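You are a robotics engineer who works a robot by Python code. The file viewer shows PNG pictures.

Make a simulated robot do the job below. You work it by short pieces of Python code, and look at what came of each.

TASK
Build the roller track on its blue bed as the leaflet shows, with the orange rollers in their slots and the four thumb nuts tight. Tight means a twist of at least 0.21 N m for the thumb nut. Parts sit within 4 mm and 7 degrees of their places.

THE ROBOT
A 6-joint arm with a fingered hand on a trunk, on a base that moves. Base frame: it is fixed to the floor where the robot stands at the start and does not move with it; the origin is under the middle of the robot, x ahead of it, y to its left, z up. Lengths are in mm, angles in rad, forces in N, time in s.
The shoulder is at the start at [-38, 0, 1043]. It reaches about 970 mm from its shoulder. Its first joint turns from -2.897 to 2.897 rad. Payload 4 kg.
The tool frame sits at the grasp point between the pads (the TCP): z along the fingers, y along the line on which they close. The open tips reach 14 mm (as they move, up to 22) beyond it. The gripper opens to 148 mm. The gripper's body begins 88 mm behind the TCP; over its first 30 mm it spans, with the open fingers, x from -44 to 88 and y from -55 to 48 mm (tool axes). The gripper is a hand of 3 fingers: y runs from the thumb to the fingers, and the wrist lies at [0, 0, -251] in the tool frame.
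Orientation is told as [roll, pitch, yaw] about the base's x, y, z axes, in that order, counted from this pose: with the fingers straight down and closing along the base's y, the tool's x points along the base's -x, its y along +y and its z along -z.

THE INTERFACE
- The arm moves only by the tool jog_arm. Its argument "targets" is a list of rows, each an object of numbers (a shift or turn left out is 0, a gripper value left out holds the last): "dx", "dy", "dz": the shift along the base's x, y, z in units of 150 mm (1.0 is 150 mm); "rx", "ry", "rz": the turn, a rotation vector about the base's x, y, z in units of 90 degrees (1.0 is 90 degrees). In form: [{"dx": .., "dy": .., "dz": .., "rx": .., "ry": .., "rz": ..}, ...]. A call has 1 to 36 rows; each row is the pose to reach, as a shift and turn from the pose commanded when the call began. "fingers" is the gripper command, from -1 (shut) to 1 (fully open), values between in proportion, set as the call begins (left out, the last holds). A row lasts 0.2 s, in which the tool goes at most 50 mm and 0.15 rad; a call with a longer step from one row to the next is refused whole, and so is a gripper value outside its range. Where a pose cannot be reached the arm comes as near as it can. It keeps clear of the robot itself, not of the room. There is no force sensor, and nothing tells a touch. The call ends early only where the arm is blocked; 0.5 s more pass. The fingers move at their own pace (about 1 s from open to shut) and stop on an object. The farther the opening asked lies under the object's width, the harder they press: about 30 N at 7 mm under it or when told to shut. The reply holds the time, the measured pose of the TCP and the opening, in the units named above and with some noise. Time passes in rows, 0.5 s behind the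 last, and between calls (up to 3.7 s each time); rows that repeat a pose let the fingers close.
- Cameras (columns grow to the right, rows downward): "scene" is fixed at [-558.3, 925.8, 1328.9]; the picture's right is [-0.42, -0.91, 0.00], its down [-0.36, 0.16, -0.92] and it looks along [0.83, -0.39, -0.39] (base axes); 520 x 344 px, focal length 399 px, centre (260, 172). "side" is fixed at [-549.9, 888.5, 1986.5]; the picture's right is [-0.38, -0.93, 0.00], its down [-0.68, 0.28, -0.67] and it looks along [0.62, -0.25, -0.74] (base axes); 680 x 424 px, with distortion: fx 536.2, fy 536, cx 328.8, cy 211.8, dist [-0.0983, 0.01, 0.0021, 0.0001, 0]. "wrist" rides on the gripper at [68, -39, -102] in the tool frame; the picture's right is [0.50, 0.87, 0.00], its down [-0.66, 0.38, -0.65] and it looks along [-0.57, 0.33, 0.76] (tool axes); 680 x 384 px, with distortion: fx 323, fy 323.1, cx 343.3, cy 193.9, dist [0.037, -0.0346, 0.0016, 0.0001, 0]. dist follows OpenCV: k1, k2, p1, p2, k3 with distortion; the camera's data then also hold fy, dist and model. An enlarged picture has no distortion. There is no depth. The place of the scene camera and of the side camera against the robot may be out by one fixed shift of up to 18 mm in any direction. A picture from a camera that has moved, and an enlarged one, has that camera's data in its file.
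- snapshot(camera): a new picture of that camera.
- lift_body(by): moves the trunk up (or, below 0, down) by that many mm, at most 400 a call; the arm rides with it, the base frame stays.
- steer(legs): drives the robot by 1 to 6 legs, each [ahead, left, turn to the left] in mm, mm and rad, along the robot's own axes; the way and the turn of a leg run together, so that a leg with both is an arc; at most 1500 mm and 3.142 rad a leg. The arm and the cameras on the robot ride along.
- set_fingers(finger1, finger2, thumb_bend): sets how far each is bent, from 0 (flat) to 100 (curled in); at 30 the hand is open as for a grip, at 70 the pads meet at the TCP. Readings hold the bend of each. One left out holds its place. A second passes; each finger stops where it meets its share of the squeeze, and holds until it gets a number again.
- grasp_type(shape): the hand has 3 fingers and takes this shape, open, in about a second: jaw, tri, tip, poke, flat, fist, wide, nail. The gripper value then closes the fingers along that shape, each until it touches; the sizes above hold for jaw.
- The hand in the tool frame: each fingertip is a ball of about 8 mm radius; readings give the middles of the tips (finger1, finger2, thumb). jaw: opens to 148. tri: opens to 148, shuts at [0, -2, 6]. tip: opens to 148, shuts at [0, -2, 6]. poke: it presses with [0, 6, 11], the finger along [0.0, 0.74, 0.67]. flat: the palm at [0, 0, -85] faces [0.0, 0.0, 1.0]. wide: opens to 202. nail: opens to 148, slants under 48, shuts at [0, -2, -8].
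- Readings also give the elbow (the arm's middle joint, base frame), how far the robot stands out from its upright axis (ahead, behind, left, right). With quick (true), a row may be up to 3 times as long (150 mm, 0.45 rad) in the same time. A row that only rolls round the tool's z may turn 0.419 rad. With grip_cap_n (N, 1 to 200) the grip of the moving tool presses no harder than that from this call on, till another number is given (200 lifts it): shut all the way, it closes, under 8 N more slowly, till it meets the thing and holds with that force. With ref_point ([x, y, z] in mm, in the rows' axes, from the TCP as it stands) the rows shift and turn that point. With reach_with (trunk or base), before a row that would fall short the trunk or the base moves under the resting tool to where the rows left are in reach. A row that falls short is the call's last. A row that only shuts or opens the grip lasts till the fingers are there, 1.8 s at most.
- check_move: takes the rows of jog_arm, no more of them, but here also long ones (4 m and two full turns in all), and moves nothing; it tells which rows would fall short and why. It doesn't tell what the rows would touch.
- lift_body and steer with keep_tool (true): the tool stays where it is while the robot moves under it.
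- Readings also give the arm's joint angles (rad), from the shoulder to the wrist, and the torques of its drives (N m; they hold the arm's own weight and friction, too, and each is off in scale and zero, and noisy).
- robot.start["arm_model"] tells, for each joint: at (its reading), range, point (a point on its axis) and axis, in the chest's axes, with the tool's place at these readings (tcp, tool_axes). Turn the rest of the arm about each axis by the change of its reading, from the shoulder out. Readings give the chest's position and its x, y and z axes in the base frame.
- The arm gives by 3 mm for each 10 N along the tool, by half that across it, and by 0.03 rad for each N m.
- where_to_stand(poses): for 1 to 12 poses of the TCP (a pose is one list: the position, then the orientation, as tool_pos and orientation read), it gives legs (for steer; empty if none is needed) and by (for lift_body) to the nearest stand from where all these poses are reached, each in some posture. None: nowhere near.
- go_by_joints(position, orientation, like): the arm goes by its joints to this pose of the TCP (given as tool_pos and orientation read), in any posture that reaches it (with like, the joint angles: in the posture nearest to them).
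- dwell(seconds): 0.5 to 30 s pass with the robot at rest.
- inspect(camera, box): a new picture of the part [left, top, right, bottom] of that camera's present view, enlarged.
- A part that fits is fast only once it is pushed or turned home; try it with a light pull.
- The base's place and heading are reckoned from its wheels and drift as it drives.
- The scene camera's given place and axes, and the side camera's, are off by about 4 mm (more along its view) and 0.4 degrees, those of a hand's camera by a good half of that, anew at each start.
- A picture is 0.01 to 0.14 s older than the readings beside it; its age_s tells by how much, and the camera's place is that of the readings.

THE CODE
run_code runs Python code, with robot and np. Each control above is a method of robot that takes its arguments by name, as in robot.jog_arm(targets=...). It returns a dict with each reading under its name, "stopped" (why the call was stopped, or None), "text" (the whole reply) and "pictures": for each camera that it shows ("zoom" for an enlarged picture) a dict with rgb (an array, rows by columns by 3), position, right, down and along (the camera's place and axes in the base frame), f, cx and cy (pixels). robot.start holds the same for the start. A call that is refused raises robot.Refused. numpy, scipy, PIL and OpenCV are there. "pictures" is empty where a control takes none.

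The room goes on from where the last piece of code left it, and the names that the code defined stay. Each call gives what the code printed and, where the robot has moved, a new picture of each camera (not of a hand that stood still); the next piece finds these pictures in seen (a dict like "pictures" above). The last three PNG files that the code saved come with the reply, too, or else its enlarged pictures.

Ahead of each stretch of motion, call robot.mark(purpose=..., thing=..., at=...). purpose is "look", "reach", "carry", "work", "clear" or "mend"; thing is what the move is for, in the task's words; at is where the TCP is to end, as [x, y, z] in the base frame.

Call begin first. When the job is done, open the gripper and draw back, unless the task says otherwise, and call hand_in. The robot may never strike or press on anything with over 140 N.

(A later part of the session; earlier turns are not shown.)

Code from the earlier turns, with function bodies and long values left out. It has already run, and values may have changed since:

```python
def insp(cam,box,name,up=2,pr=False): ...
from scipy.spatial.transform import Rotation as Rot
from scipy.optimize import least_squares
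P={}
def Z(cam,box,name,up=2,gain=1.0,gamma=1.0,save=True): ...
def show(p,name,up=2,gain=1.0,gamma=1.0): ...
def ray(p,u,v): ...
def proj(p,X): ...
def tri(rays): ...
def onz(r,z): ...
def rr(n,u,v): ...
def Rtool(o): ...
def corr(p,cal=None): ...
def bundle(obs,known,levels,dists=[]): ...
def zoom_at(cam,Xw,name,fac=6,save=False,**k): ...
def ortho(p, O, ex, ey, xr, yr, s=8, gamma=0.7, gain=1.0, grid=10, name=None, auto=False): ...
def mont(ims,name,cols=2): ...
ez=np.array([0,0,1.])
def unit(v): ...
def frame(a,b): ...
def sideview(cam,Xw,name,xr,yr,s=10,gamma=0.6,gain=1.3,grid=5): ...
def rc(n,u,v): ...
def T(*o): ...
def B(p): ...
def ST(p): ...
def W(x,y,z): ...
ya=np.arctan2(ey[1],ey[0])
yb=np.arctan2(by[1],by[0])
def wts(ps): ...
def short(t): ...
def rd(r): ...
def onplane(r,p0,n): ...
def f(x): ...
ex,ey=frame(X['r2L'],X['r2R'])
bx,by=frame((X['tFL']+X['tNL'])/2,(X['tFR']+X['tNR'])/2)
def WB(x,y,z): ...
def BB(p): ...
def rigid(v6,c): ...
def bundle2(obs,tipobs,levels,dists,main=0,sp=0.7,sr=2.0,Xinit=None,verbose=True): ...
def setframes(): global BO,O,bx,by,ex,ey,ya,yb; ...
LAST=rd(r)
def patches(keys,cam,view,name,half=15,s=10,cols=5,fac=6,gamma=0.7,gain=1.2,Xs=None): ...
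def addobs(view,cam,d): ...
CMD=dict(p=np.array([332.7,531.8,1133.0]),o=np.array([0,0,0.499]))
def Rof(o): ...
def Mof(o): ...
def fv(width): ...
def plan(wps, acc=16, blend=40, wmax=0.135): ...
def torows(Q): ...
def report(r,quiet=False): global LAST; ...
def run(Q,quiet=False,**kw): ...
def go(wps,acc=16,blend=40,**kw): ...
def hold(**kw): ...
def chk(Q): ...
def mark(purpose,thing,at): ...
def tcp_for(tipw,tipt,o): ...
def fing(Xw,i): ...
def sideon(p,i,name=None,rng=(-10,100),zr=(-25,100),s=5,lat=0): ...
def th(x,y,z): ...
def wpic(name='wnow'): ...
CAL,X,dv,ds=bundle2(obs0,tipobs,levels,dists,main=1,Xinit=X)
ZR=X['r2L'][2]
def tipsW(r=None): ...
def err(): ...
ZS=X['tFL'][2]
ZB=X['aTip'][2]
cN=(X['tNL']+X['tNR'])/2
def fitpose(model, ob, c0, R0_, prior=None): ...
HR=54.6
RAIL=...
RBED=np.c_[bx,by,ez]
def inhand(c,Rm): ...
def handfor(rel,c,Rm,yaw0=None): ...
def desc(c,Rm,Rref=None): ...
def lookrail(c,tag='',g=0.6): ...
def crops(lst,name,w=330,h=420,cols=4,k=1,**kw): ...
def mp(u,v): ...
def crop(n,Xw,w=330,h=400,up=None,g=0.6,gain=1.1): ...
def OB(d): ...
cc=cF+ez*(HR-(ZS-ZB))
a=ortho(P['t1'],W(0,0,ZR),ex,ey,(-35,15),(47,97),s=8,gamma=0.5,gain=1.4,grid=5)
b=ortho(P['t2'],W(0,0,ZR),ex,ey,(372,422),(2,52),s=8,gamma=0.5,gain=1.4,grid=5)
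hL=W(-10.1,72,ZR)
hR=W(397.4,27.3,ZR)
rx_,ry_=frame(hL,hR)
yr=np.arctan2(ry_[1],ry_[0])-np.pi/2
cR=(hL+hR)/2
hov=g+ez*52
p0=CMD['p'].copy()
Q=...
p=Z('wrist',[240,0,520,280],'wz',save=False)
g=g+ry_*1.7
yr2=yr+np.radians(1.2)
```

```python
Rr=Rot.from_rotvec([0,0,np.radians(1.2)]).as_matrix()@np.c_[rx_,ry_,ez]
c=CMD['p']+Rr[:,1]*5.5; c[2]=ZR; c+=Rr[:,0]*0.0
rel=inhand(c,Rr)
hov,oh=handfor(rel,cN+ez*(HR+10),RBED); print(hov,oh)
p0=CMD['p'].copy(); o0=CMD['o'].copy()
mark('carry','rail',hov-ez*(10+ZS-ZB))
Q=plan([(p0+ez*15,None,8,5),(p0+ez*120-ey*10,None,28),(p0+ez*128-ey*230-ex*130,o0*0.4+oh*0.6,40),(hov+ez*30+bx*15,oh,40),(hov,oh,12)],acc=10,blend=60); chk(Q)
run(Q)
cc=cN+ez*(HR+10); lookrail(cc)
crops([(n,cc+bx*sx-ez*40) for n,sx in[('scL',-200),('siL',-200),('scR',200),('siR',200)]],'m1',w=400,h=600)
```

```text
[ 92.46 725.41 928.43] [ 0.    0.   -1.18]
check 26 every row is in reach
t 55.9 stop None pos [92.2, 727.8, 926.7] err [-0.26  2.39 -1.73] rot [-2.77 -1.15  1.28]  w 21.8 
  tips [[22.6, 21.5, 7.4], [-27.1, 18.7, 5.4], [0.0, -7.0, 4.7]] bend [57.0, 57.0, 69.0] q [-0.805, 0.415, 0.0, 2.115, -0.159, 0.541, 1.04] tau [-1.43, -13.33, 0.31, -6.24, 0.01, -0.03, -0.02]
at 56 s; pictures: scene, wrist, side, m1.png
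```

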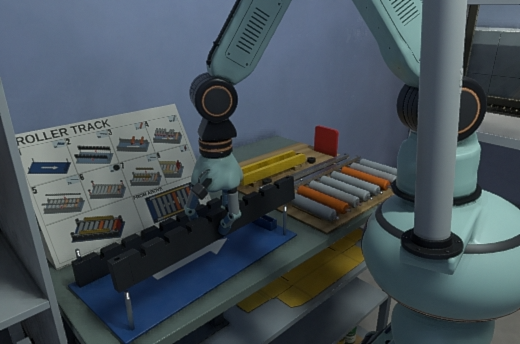

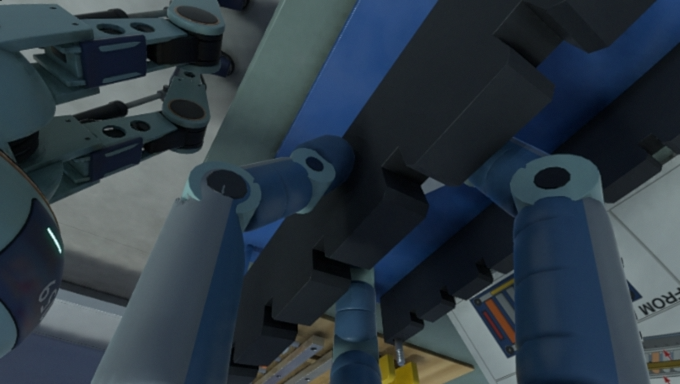

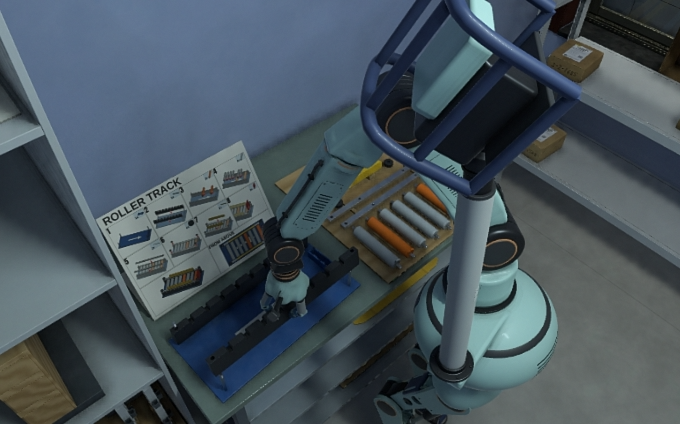

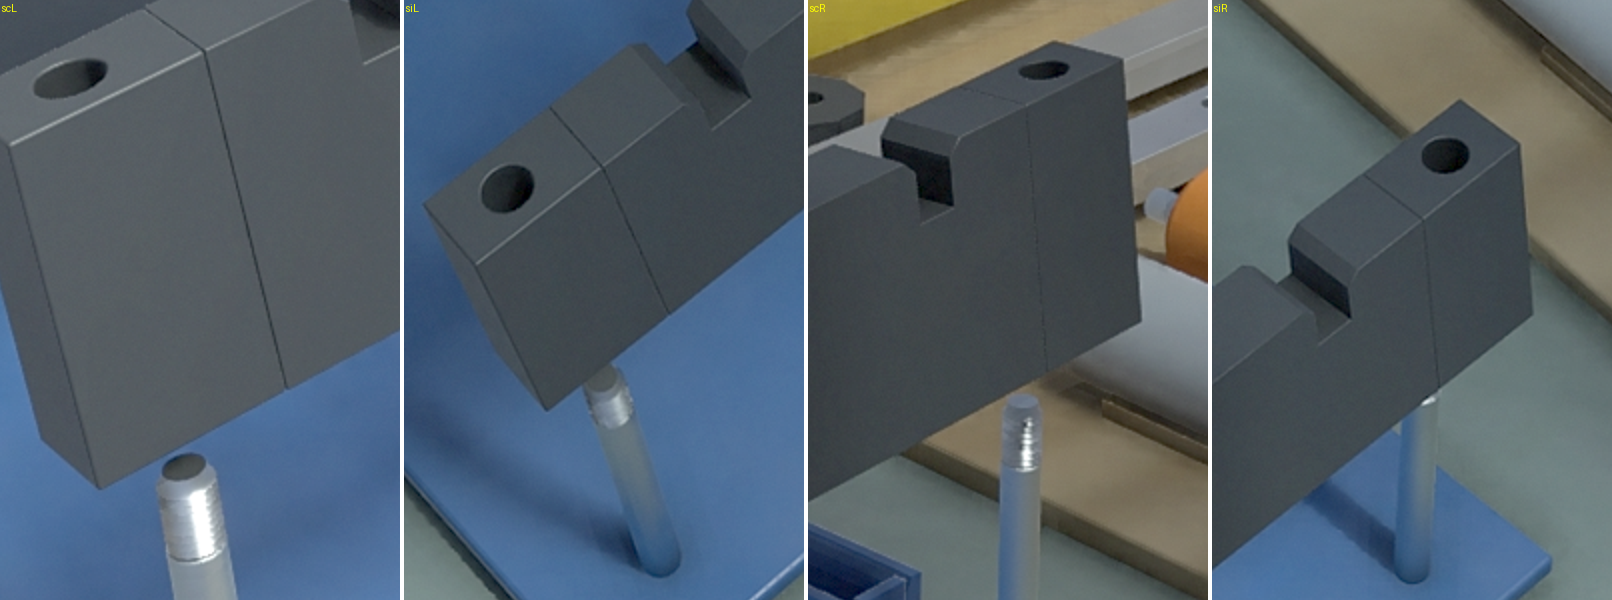

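```python
ob=OB({'hL':[(70,79),(507,188)],'hR':[(1043,70),(1445,155)],'tnL':[(11,146),(477,264)],'bnL':[(100,489),(547,411)],'tfL':[(424,204)],'bfL':[(42,438)],'tnR':[(1122,57),(1519,144)],'bnR':[(1141,321),(1532,314)]})
c,Rm=fitpose(RAIL,ob,cc,RBED); print(desc(c,Rm))
for k,s in[('tNL',-205),('tNR',205)]: print(k,BB(X[k]),'hole bottom',BB(c+Rm@np.array([s,0,-HR])))
print('stud check',BB(onz(rc(*mp(185,466)),ZS)),BB(onz(rc(*mp(1021,401)),ZS)))
rel=inhand(c,Rm)
p1,o1=handfor(rel,cN+ez*(HR+4),RBED); print(p1-CMD['p'],o1-CMD['o'])
go([(p1,o1,6)])
cc=cN+ez*(HR+4); lookrail(cc)
crops([(n,cc+bx*sx-ez*33) for n,sx in[('scL',-203),('siL',-200),('scR',200),('siR',200)]],'m1',w=400,h=600)
```

```text
fit res [-0.2   0.11 -0.13  0.23  0.05 -0.26  0.06  0.19 -0.06  0.   -0.16  0.01  0.2  -0.23  0.21 -0.29  0.16 -0.11  0.37 -0.03 -0.2   0.22 -0.11  0.28 -0.17 -0.33
 -0.01  0.24]
bed xyz [ -1.34 -85.59 953.74]  roll,pitch,yaw deg [-5.58 -2.   -2.66]
tNL [-205.03  -89.98  888.46] hole bottom [-204.21  -81.81  891.83]
tNR [205.07 -89.99 888.41] hole bottom [ 205.1  -100.07  907.03]
stud check [-204.83  -89.42  888.4 ] [205.38 -89.63 888.4 ]
[-1.37 -1.5  -7.58] [ 0.07 -0.07  0.05]
t 57.5 stop None pos [92.3, 725.2, 920.7] err [ 1.21  1.29 -0.15] rot [-1.04  0.88 -3.68]  w 21.8 
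  tips [[22.6, 21.5, 7.4], [-27.6, 19.7, 5.6], [0.0, -7.0, 4.7]] bend [57.0, 56.0, 69.0] q [-0.838, 0.398, 0.0, 2.197, -0.356, 0.407, 1.216] tau [-1.46, -13.08, 0.23, -6.35, -0.05, -0.17, -0.03]
at 58 s; pictures: scene, wrist, side, m1.png
```

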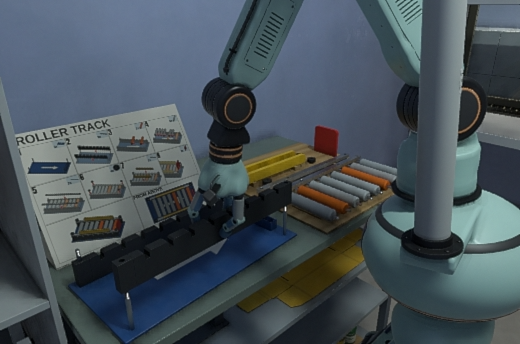

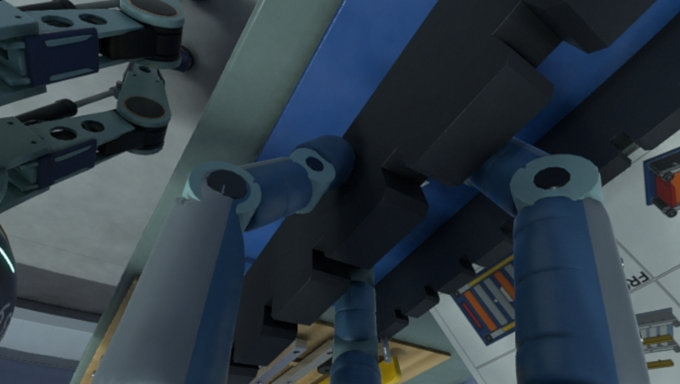

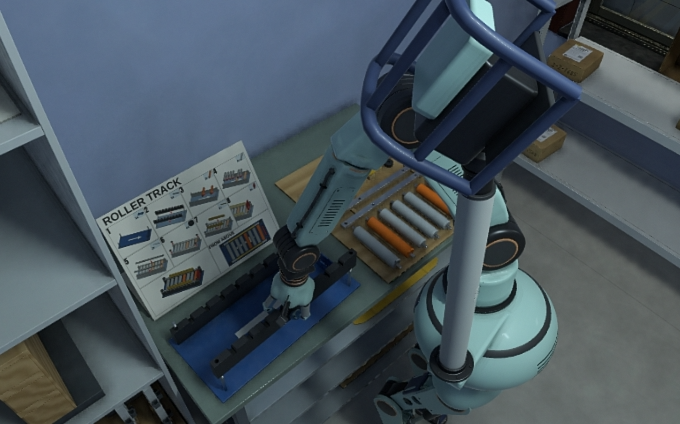

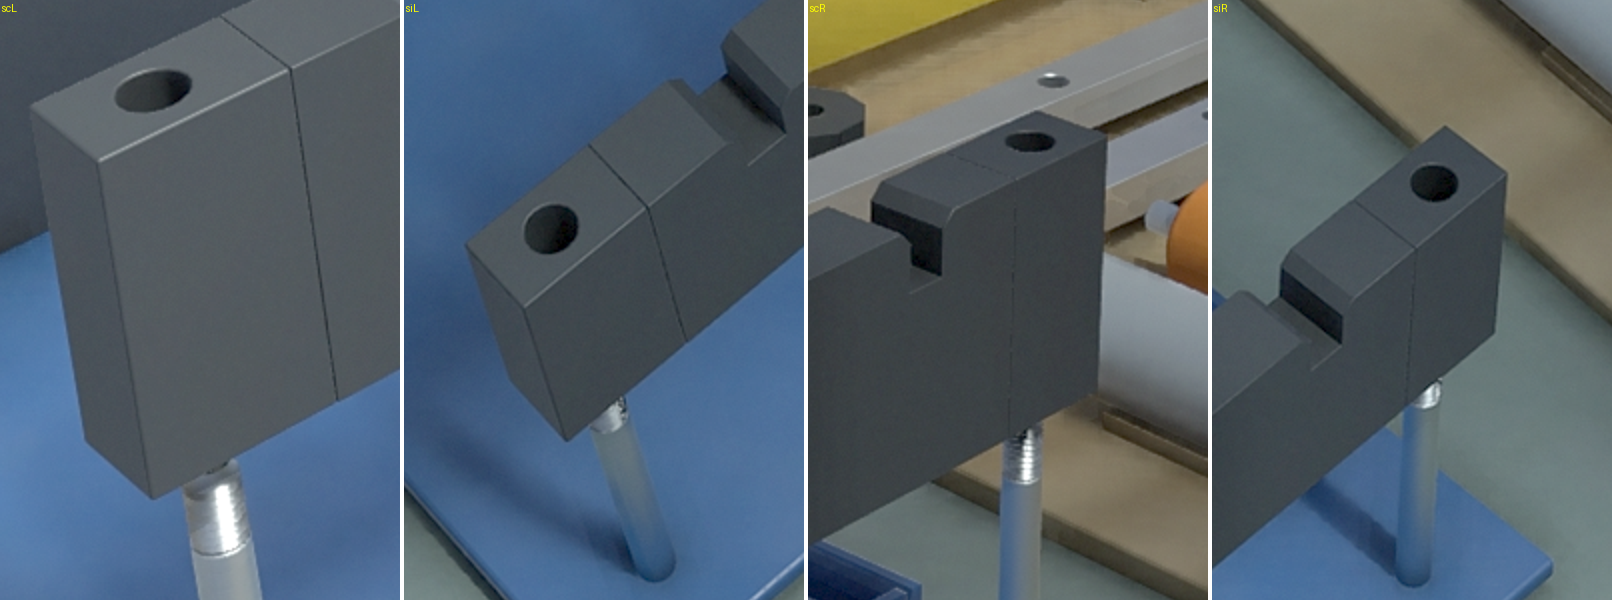

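```python
ob=OB({'hL':[(153,90),(551,228)],'hR':[(1030,141),(1434,183)],'tnL':[(100,161),(526,307)],'bnL':[(152,499),(568,441)],'tfL':[(31,106),(467,246)],'bfL':[(86,440)],'tnR':[(1106,130),(1506,172)],'bnR':[(1098,392),(1494,333)]})
c,Rm=fitpose(RAIL,ob,cc,RBED); print(desc(c,Rm))
for k,s in[('tNL',-205),('tNR',205)]: print(k,BB(X[k]),'hole bottom',BB(c+Rm@np.array([s,0,-HR])))
rel=inhand(c,Rm); e0=err().copy()
p1,o1=handfor(rel,cN+ez*(HR+2),RBED); print(p1-CMD['p'],(o1-CMD['o'])*1000)
p3=p1-ez*(2+ZS-ZB)
print(short(robot.check_move(targets=torows(np.array([np.r_[p3,o1]])))['text']))
```

```text
fit res [-0.21  0.06 -0.14  0.37 -0.07 -0.26  0.03  0.04 -0.1  -0.08 -0.31  0.02  0.39 -0.24  0.13 -0.02  0.17  0.09 -0.07 -0.34  0.44 -0.05 -0.09  0.8  -0.02  0.45
 -0.25 -0.85  0.08  0.12]
bed xyz [  0.33 -90.13 948.23]  roll,pitch,yaw deg [0.02 0.32 0.02]
tNL [-205.03  -89.98  888.46] hole bottom [-204.97  -90.18  894.78]
tNR [205.07 -89.99 888.41] hole bottom [205.02 -90.03 892.47]
[ 0.06  0.2  -3.19] [-5.35 -1.84 -0.09]
every row is in reach
at 58 s; pictures: scene, wrist, side
```

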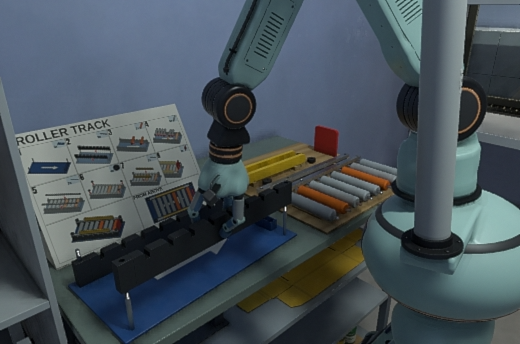

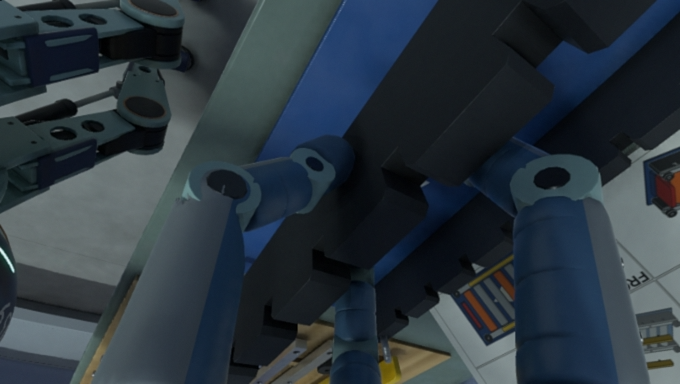

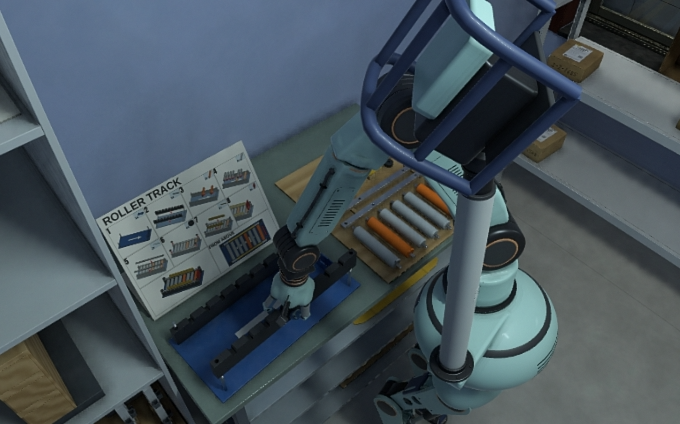

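```python
go([(p1,o1,3,1),(p1-ez*11,o1,4)])
if err()[2]-e0[2]<3:
    go([(p3+ez*8,o1,10,0),(p3,o1,5)],acc=6)
cc=cN+ez*(HR-(ZS-ZB)); lookrail(cc+ez*20)
crops([(n,cc+bx*sx-ez*15) for n,sx in[('scL',-200),('siL',-200),('scR',200),('siR',200)]],'m1',w=400,h=600)
```

```text
t 58.7 stop None pos [92.0, 726.4, 906.8] err [0.85 2.29 0.14] rot [-0.33 -3.9  -3.43]  w 21.8 
  tips [[22.6, 21.5, 7.4], [-27.6, 19.7, 5.6], [0.6, -8.2, 4.8]] bend [57.0, 56.0, 69.0] q [-0.836, 0.436, 0.0, 2.196, -0.401, 0.38, 1.262] tau [-1.38, -13.31, 0.56, -6.45, -0.12, -0.09, -0.02]
t 60.9 stop None pos [93.1, 727.2, 837.7] err [1.95 3.09 1.73] rot [ 0.26  1.9  -3.29]  w 24.1 
  tips [[25.0, 19.6, 6.8], [-26.1, 17.9, 6.6], [-0.5, -11.0, 7.6]] bend [57.0, 57.0, 70.0] q [-0.819, 0.613, 0.0, 2.18, -0.628, 0.232, 1.485] tau [-2.5, -11.28, 0.23, -2.56, 0.15, -0.18, -0.08]
at 61 s; pictures: scene, wrist, side, m1.png
```

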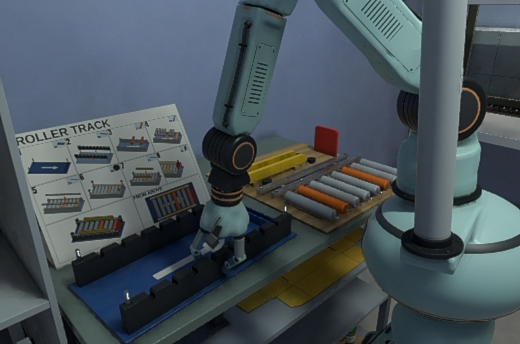

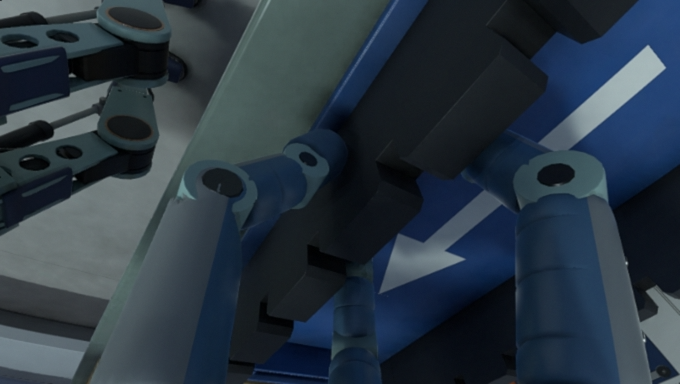

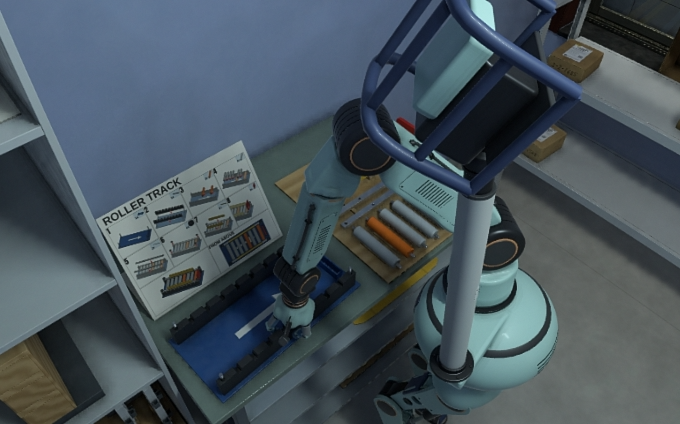

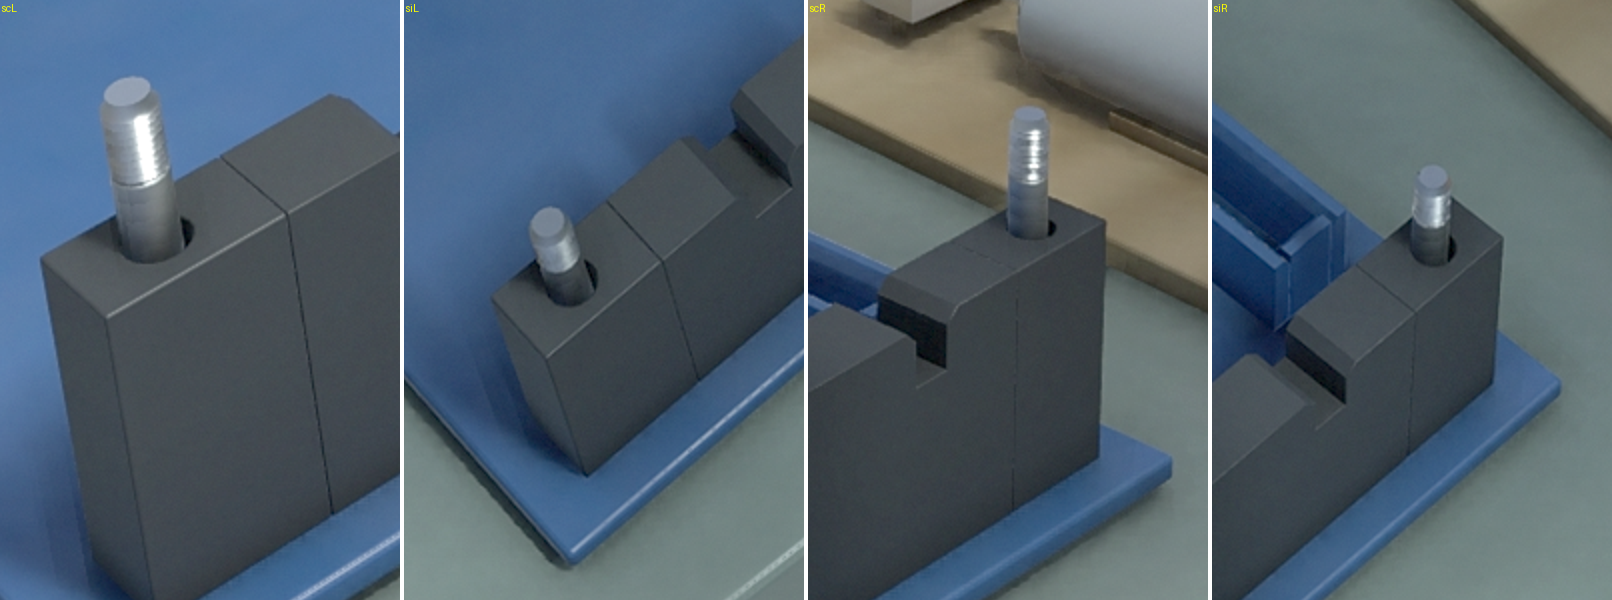

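```python
for n,o in {'pin1':[('sC',950,685),('cC',414,509)],'pin2':[('sC',1074,591),('cC',503,457)],'pin3':[('sC',1184,508),('cC',582,413)],'pin4':[('sC',1295,424),('cC',659,371)]}.items():
    x,e=T(*o); print(n,B(x),e)
zr=ZR-HR+16
ims=[ortho(P[f'Bside{i}2'],W(0,0,zr),ex,ey,xr,(-440,-230),s=4,gamma=0.7,gain=1.2,grid=10) for i,xr in[(0,(-5,102)),(1,(100,205)),(2,(205,310)),(3,(310,415))]]
mont(ims,'m1',4)
p=zoom_at('scene',W(22,-390,zr),'t1')
a=ortho(p,W(22.7,0,zr),-ey,ez,(340,440),(-25,25),s=10,gamma=0.7,grid=5)
p=P['Bscene01']
b=ortho(p,W(22.7,0,zr),-ey,ez,(220,320),(-25,25),s=10,gamma=0.7,grid=5)
mont([a,b],'m2',1)
```

```text
pin1 [  22.72 -426.72  823.6 ] [0.25, 0.25]
pin2 [  76.72 -426.78  824.04] [0.14, 0.14]
pin3 [ 126.32 -427.27  824.32] [0.04, 0.04]
pin4 [ 178.66 -427.25  823.65] [0.02, 0.02]
at 61 s; pictures: m1.png, m2.png
```

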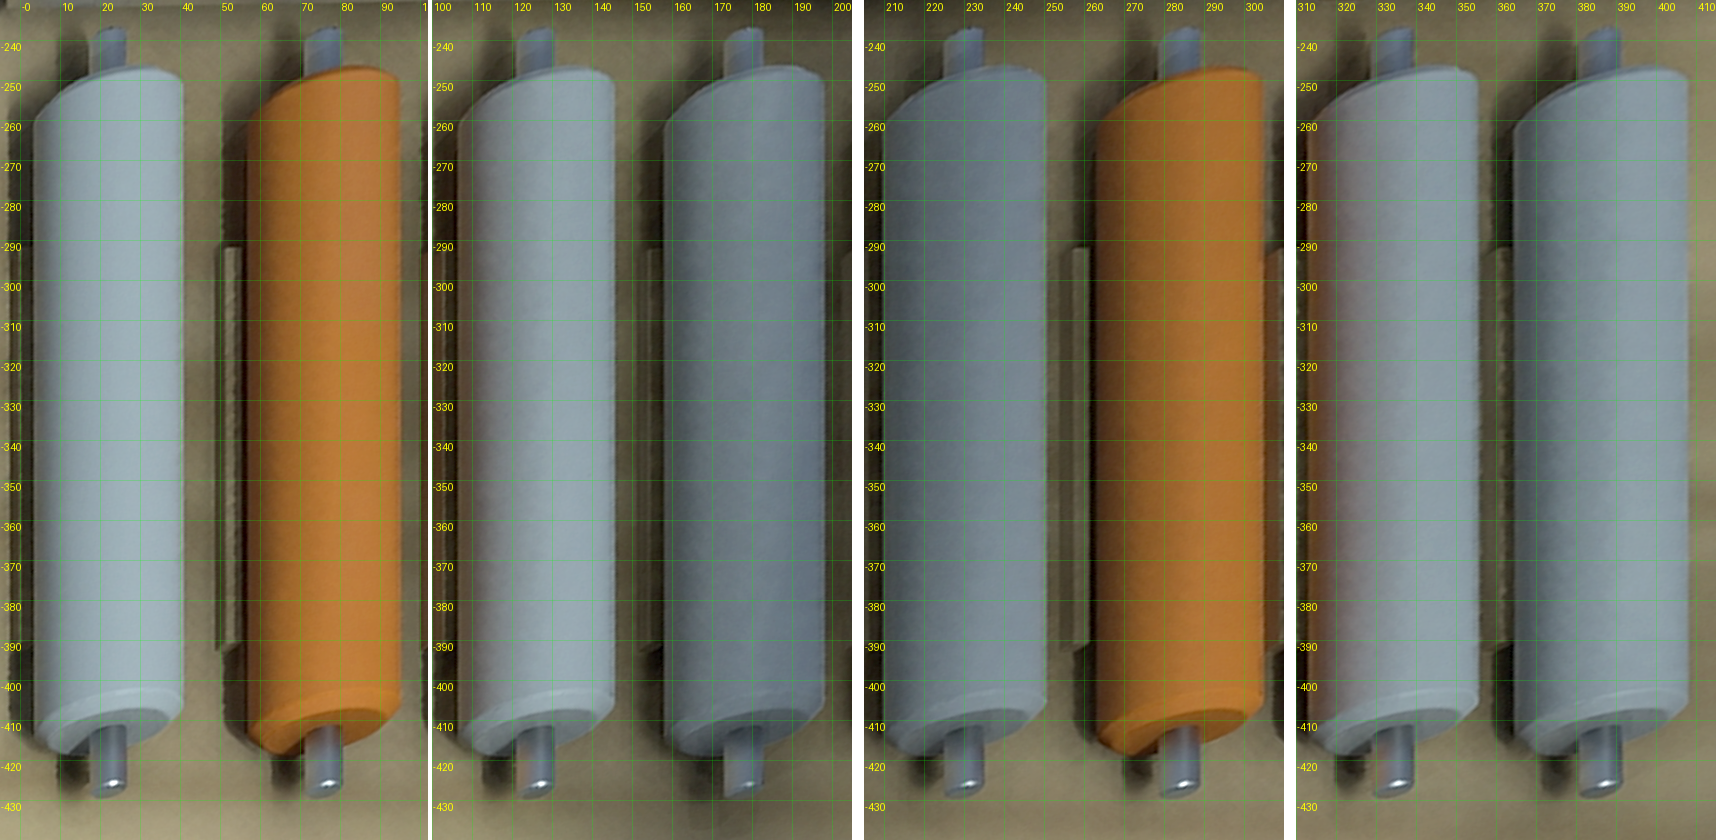

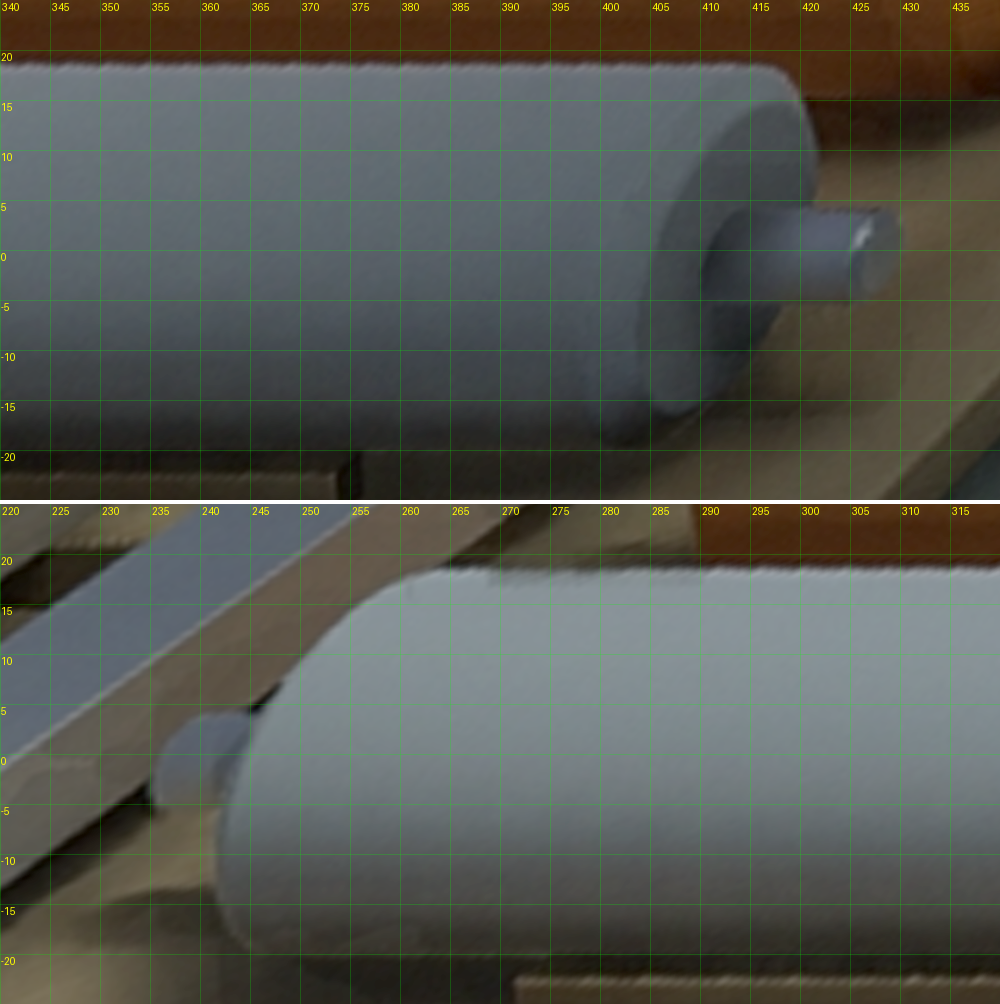

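```python
AM=robot.start['arm_model']
def fk(q,r=None):
    r=r or LAST; Rm=np.eye(3);t=np.zeros(3)
    for i in range(7):
        a=np.array(AM['axis'][i]); 
        if not a.any(): continue
        Ri=Rot.from_rotvec(a/np.linalg.norm(a)*(q[i]-AM['at'][i])).as_matrix(); pt=np.array(AM['point'][i])
        t=t+Rm@(pt-Ri@pt); Rm=Rm@Ri
    Cx=np.array(r['chest axes']).T
    return np.array(r['chest position'])+Cx@(t+Rm@np.array(AM['tcp'])),Cx@Rm@np.array(AM['tool_axes']).T
def ik(p,o,q0):
    idx=[0,1,3,4,5,6]
    def f(x):
        q=np.zeros(7);q[idx]=x;pp,Rm=fk(q); return np.r_[pp-p,300*Rot.from_matrix(Rm@Mof(o).T).as_rotvec()]
    s=least_squares(f,np.array(q0)[idx]);q=np.zeros(7);q[idx]=s.x;return q
def ikpath(Q,every=1,pr=True):
    q=np.array(LAST['joint angles']);out=[]
    for r_ in Q: q=ik(r_[:3],r_[3:],q); out.append(q)
    out=np.array(out)
    if pr: print(out[::every][:,[0,1,3,4,5,6]]) 
    return out
print(fk(LAST['joint angles'])[0],LAST['tool_pos'])
RX=[21.8,75.5,125.3,177.8,229.7,282.8,333.5,385.5]; RY=-332.5; zr=ZR-HR+16.1
yawL=ya-np.pi; yawLB=yb-np.pi
for k in range(8):
    q=np.array([0,0.1,0,2.3,0,0.5,1.5]);s=[]
    for dz in [120,60,30,0]:
        q=ik(W(RX[k]+3.25,RY,zr+10+dz),[0,0,yawL],q); s.append(q[[3,4,5,6]])
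    print(k+1,*s)
```

```text
[ 92.33 724.81 838.5 ] [93.1, 727.2, 837.7]
1 [2.49 0.05 0.43 1.53] [2.51 0.08 0.22 1.5 ] [2.51 0.15 0.12 1.43] [2.49 0.52 0.04 1.06]
2 [2.48 0.09 0.44 1.31] [2.5  0.17 0.23 1.24] [2.49 0.28 0.14 1.13] [2.48 0.72 0.06 0.69]
3 [2.44 0.12 0.45 1.12] [2.46 0.21 0.26 1.04] [2.46 0.32 0.17 0.93] [2.44 0.63 0.09 0.62]
4 [2.38 0.15 0.48 0.95] [2.4  0.23 0.3  0.87] [2.39 0.32 0.21 0.78] [2.38 0.5  0.14 0.61]
5 [2.3  0.16 0.52 0.81] [2.31 0.23 0.35 0.75] [2.31 0.29 0.27 0.69] [2.3  0.4  0.2  0.58]
6 [2.19 0.16 0.57 0.7 ] [2.21 0.22 0.41 0.65] [2.2  0.26 0.34 0.61] [2.19 0.32 0.27 0.55]
7 [2.07 0.16 0.62 0.62] [2.09 0.2  0.48 0.58] [2.08 0.23 0.41 0.56] [2.07 0.27 0.35 0.52]
8 [1.94 0.15 0.68 0.55] [1.95 0.19 0.55 0.53] [1.95 0.21 0.49 0.51] [1.94 0.23 0.43 0.49]
at 61 s; pictures: none, as the robot has not moved
```

```python
mark('clear','rail',CMD['p']+ez*90)
report(robot.set_fingers(finger1=49.5,finger2=49.5,thumb_bend=58.4))
p0=CMD['p'].copy(); o0=CMD['o'].copy()
g=W(RX[1]-3.25*-1,RY,zr+4+6)
# thumb is on the left (-ex); the roller's middle lies 3.25 mm toward the thumb from the TCP
hov=g+ez*36
Q=plan([(p0+by*1.5+ez*45,None,14,10),(p0+by*15+ez*105,None,35),(W(-110,-315,945),[0,0,(o0[2]+yawL)/2],45),(hov+ez*50-ex*15,[0,0,yawL],45),(hov,[0,0,yawL],16)],blend=45)
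q=ikpath(Q,pr=False); print(q[:,3].max(),q[:,5].min(),len(Q))
mark('reach','orange roller',g)
run(Q)
print([B(t) for t in tipsW()])
def lookroller(k):
    p=Z('wrist',[170,0,530,280],'wz',save=False)
    ortho(p,W(RX[k],RY,zr),ex,ey,(-70,70),(-105,30),s=6,gamma=0.7,gain=1.1,name='m2')
lookroller(1)
```

```text
t 62.0 stop None pos [92.2, 724.6, 835.4] err [ 1.05  0.49 -0.57] rot [-1.13  0.14  1.68]  w 53.4 
  tips [[41.5, 25.3, 5.3], [-39.5, 24.3, 5.4], [0.4, -30.6, 6.4]] bend [48.0, 49.0, 58.0] q [-0.82, 0.618, 0.0, 2.18, -0.642, 0.23, 1.496] tau [-1.55, -13.48, -0.27, -3.89, 0.07, -0.06, -0.02]
2.503421865865748 0.1552356735808204 21
t 66.6 stop None pos [276.5, 367.0, 868.1] err [ 1.46 -1.14 -1.95] rot [-0.64  1.9   1.74]  w 52.5 
  tips [[41.0, 24.4, 5.5], [-39.5, 24.3, 5.4], [0.4, -30.6, 6.4]] bend [49.0, 49.0, 58.0] q [0.351, 0.394, 0.0, 2.492, 0.243, 0.157, 1.155] tau [-0.39, -10.4, -0.01, -2.97, 0.02, -0.09, -0.01]
[array([ 104.62, -290.44,  862.52]), array([ 104.66, -370.94,  862.78]), array([  49.69, -331.14,  861.7 ])]
at 67 s; pictures: scene, wrist, side, m2.png
```

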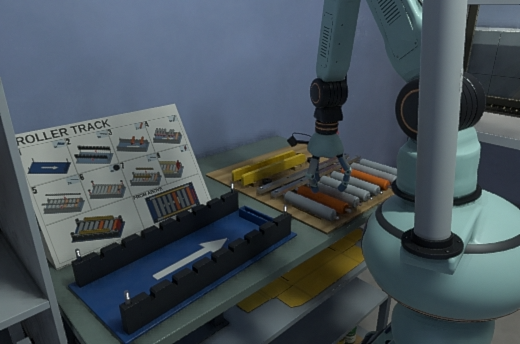

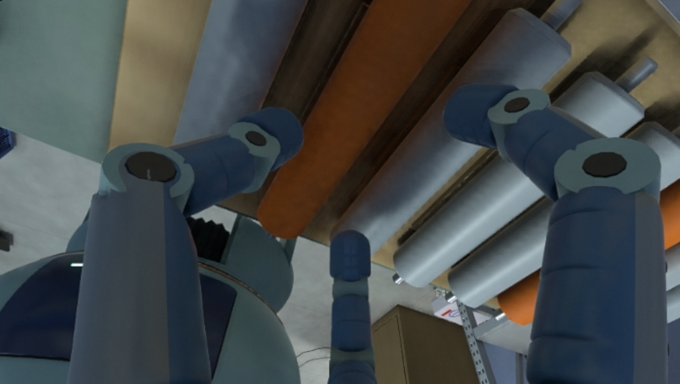

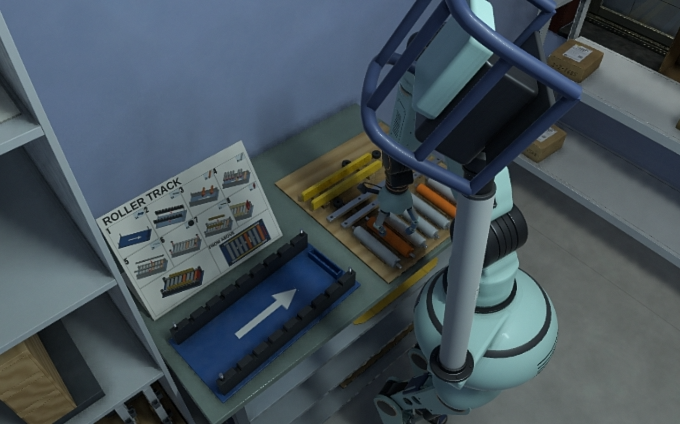

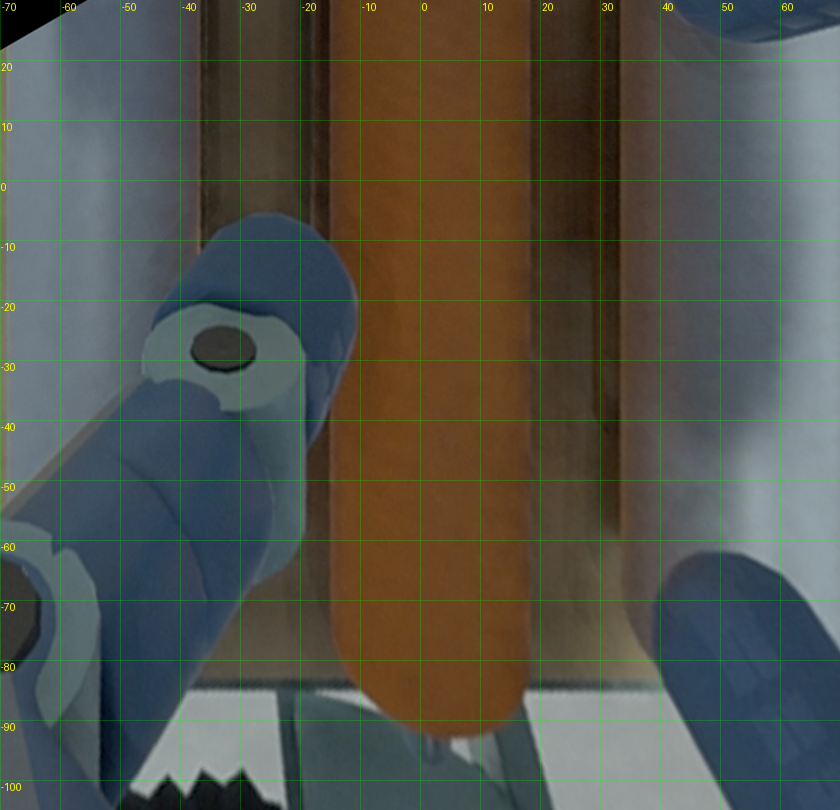

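```python
OPEN_R=dict(finger1=51,finger2=51,thumb_bend=59.3)
report(robot.set_fingers(**OPEN_R))
tp=tipsW(); mid=(B(tp[0])[0]+B(tp[1])[0])/4+B(tp[2])[0]/2; print([B(t) for t in tp],mid)
g=g+ex*(77.0-mid)+ez*1.5; e0=err().copy()
go([(g+ez*24,None,8,3),(g,None,6)])
print([B(t) for t in tipsW()])
if err()[2]-e0[2]<4.5:
    report(robot.set_fingers(finger1=57,finger2=57,thumb_bend=62.5)); print([B(t) for t in tipsW()])
zoom_at('scene',W(75,-332,840),'t1',fac=6,save=True,gamma=0.7);
```

```text
t 67.4 stop None pos [276.1, 367.3, 868.3] err [ 1.06 -0.84 -1.75] rot [-0.64  1.9   1.74]  w 47.8 
  tips [[38.2, 22.5, 5.9], [-38.3, 22.4, 5.8], [0.0, -28.1, 5.9]] bend [51.0, 51.0, 59.0] q [0.349, 0.394, 0.0, 2.492, 0.239, 0.155, 1.159] tau [-0.42, -10.13, 0.09, -3.17, 0.03, 0.0, -0.03]
[array([ 102.32, -293.53,  862.32]), array([ 102.35, -370.03,  862.58]), array([  51.78, -331.82,  862.4 ])] 77.05738846376187
t 69.1 stop None pos [276.1, 369.7, 835.5] err [ 1.08  1.51 -0.05] rot [-2.55  4.42  3.74]  w 47.8 
  tips [[38.2, 22.5, 5.9], [-38.3, 22.4, 5.8], [0.0, -28.1, 5.9]] bend [51.0, 51.0, 59.0] q [0.337, 0.508, 0.0, 2.477, 0.564, 0.063, 0.845] tau [-0.05, -11.64, -0.19, -2.83, 0.09, 0.06, 0.01]
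[array([  99.97, -292.74,  829.43]), array([ 100.16, -369.24,  829.91]), array([  49.51, -331.13,  829.57])]
t 70.3 stop None pos [276.3, 369.3, 835.6] err [1.28 1.11 0.05] rot [-2.55  4.42  2.74]  w 35.0 
  tips [[27.6, 16.9, 5.5], [-28.5, 16.9, 6.2], [-0.1, -24.2, 6.5]] bend [57.0, 57.0, 61.0] q [0.339, 0.508, 0.0, 2.477, 0.562, 0.065, 0.846] tau [-0.56, -10.68, 0.07, -2.7, -0.02, 0.31, -0.02]
[array([  94.88, -303.31,  829.98]), array([  95.03, -359.42,  829.56]), array([  53.86, -331.13,  829.08])]
at 70 s; pictures: scene, wrist, side, t1.png
```

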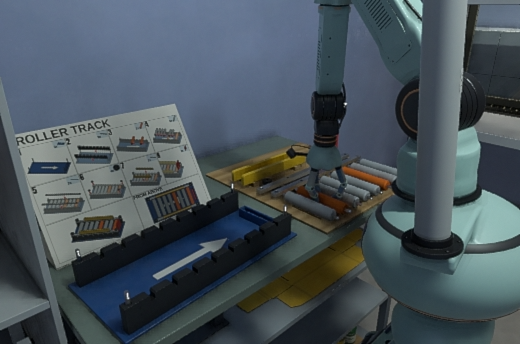

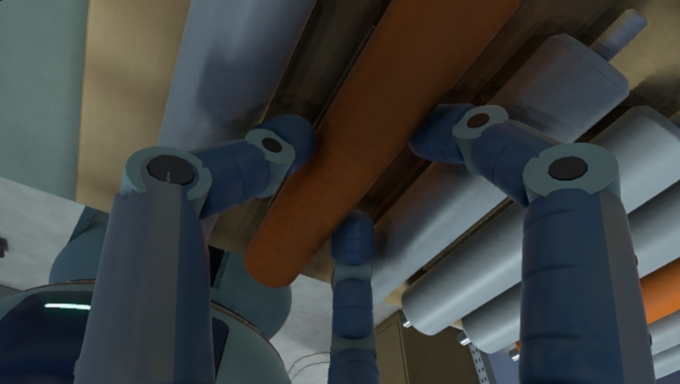

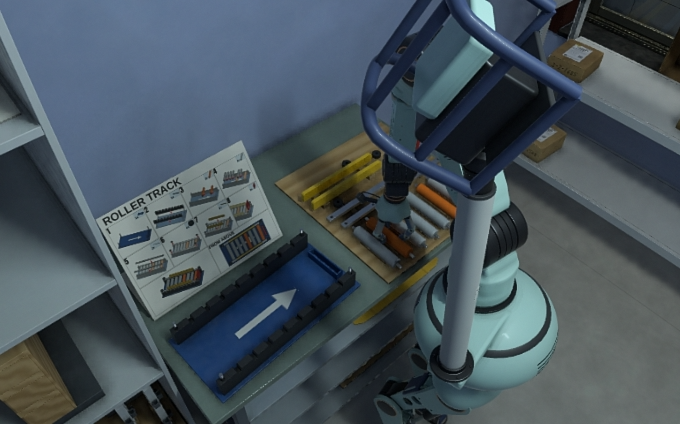

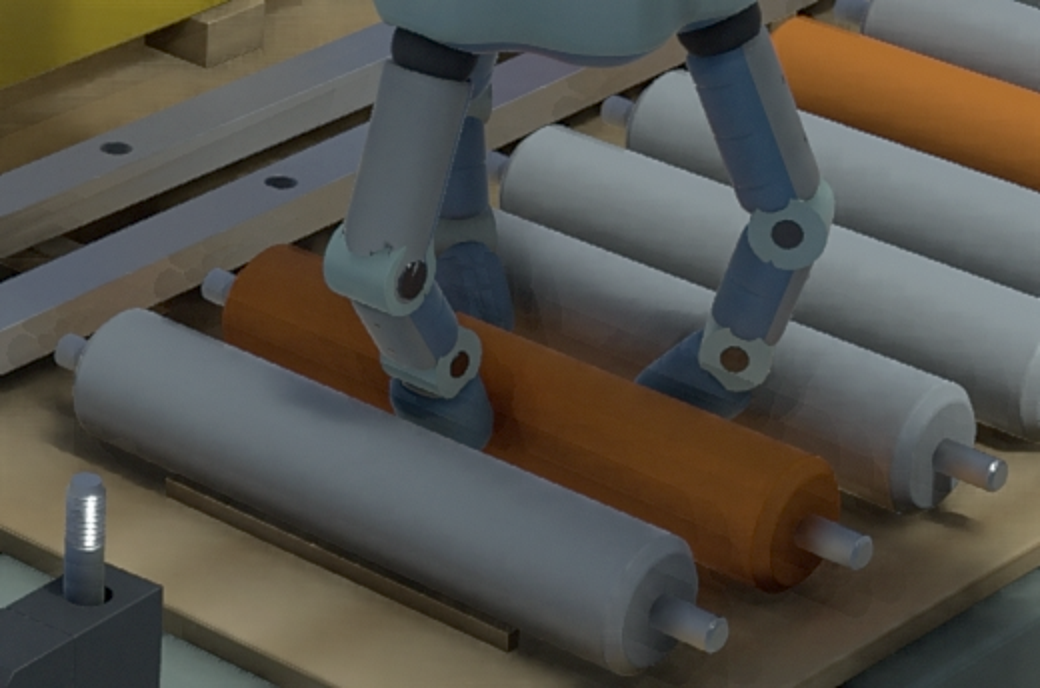

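```python
CLOSE_R=dict(finger1=58.3,finger2=58.3,thumb_bend=64.5)
report(robot.set_fingers(**CLOSE_R))
def slotx(k): return -164.5+47*(k-1)
ZRT=ZB-0.2+HR; ZSEAT=ZRT-13+4
def roller_y():
    t=np.array(LAST['fingertips']); return ((t[0,1]+t[1,1])/2+t[2,1])/2
def carry_roller(k,hoverdz=20):
    p0=CMD['p'].copy(); dz=p0[2]+err()[2]-zr
    hov=WB(slotx(k)+0.7-roller_y(),0,ZSEAT+dz+hoverdz)
    mark('carry','roller',hov-ez*hoverdz)
    top=935+0*dz; xb=B(p0)[0]
    wp=[(p0+ez*14,None,7,4),(np.r_[p0[:2],top if xb<130 else 900]+ey*6,None,28)]
    if xb>=130: wp.append((W(20,-300,top+8),None,45))
    else: wp.append((W(min(xb-60,-20),-300,top+8),None,45))
    wp+=[(hov+ez*(top+3-hov[2])+bx*10,[0,0,yawLB],45),(hov,[0,0,yawLB],14)]
    Q=plan(wp,acc=13,blend=45); q=ikpath(Q,pr=False); print('rows',len(Q),q[:,3].max(),q[:,5].min())
    run(Q); return dz
dzr=carry_roller(5)
def lookslot(k):
    zz=CMD['p'][2]-dzr
    for cam in['scene','side']:
        for nm,sy in[('N',-90),('F',90)]: zoom_at(cam,WB(slotx(k),sy,zz-8),cam[:2]+nm)
    crops([(n,WB(slotx(k),sy,zz-8)) for n,sy in[('scN',-88),('siN',-88),('scF',88),('siF',88)]],'m1',w=260,h=280,k=2,cols=2)
lookslot(5)
```

```text
t 71.2 stop None pos [274.3, 371.3, 836.1] err [-0.72  3.11  0.55] rot [0.94 3.48 1.73]  w 34.1 
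  tips [[28.3, 17.8, 6.6], [-27.1, 18.5, 7.2], [0.1, -22.3, 8.5]] bend [56.0, 56.0, 64.0] q [0.34, 0.504, 0.0, 2.478, 0.585, 0.068, 0.824] tau [0.69, -9.76, 0.06, -2.31, 0.04, -0.25, -0.01]
rows 17 2.4911798941588263 0.07636901284384863
t 75.1 stop None pos [190.0, 740.5, 886.3] err [-0.71  2.72  0.14] rot [-4.3   2.55 -2.92]  w 33.0 
  tips [[27.3, 17.7, 7.0], [-27.1, 18.5, 7.2], [0.1, -22.3, 8.5]] bend [57.0, 57.0, 64.0] q [-0.599, 0.572, 0.0, 1.95, -0.12, 0.536, 2.379] tau [-1.48, -14.2, 0.2, -5.61, 0.1, -0.03, 0.02]
at 75 s; pictures: scene, wrist, side, m1.png
```

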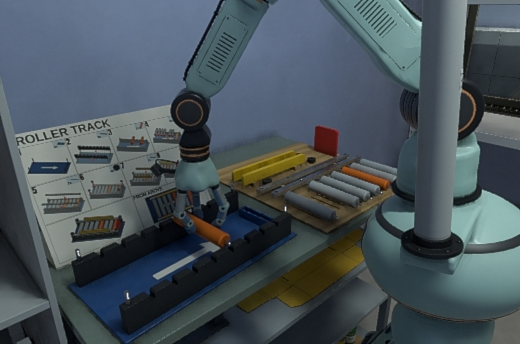

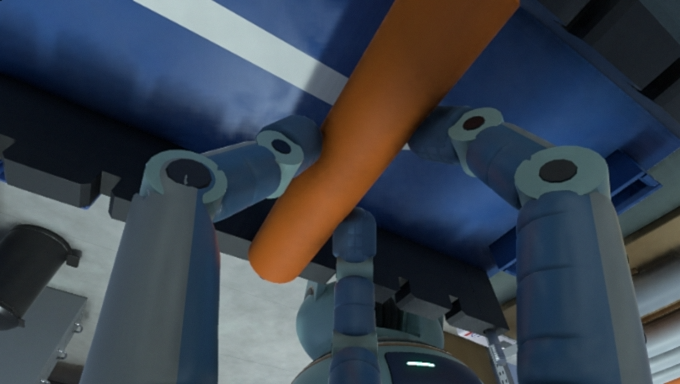

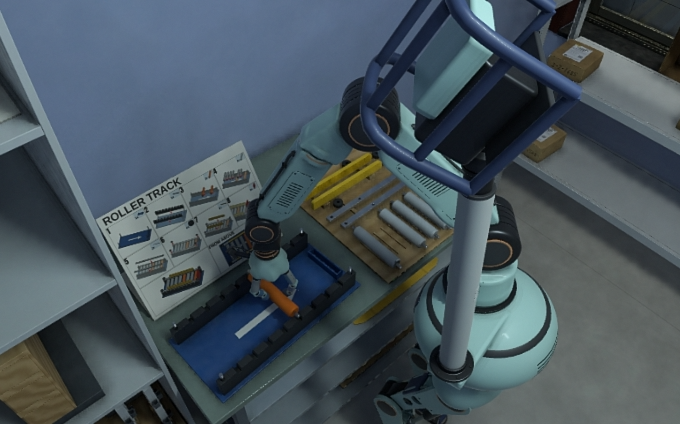

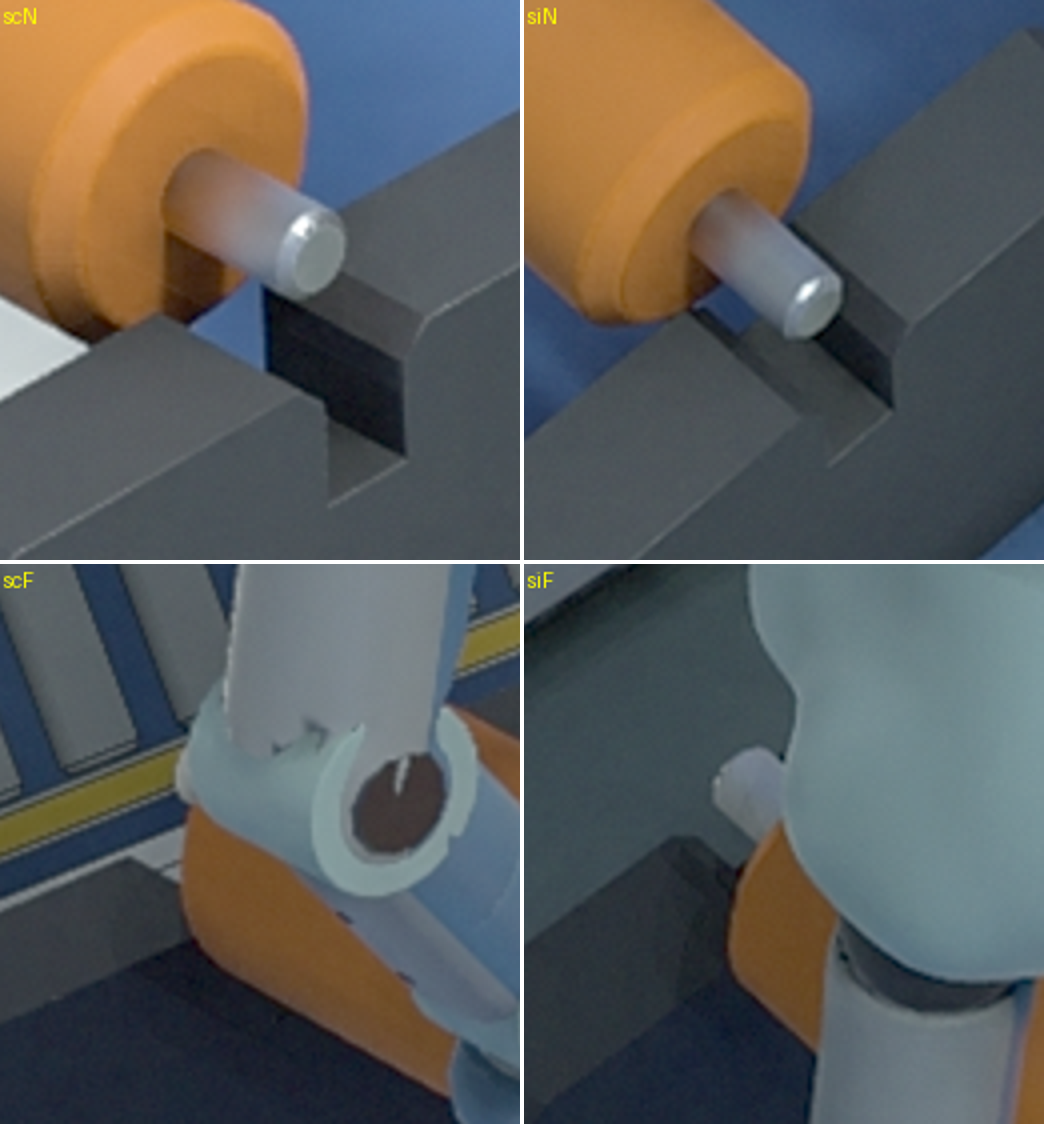

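```python
n_,e=T(mp(316,257),mp(817,310)); print('near pin end',BB(n_),e)
f_=onplane(rc(*mp(746,782)),WB(0,BB(n_)[1]+189,0),by); print('far pin',BB(f_))
s1,e=T(mp(407,459),mp(893,410)); s2,e2=T(mp(329,506),mp(829,466)); print('slot bottom corners',BB(s1),BB(s2),e,e2,ZSEAT,ZRT)
print('hand',BB(CMD['p']),BB(np.array(LAST['tool_pos'])),dzr,roller_y())
```

```text
near pin end [ 22.22 -96.11 872.5 ] [0.04, 0.04]
far pin [ 22.97  92.89 871.45]
slot bottom corners [  28.09 -100.06  851.04] [  19.08 -100.02  850.82] [0.15, 0.15] [0.04, 0.04] 854.110520932281 863.110520932281
hand [ 26.28  -0.   886.16] [ 23.49   0.39 886.3 ] 12.053726522111788 -2.0999999999999996
at 75 s; pictures: none, as the robot has not moved
```

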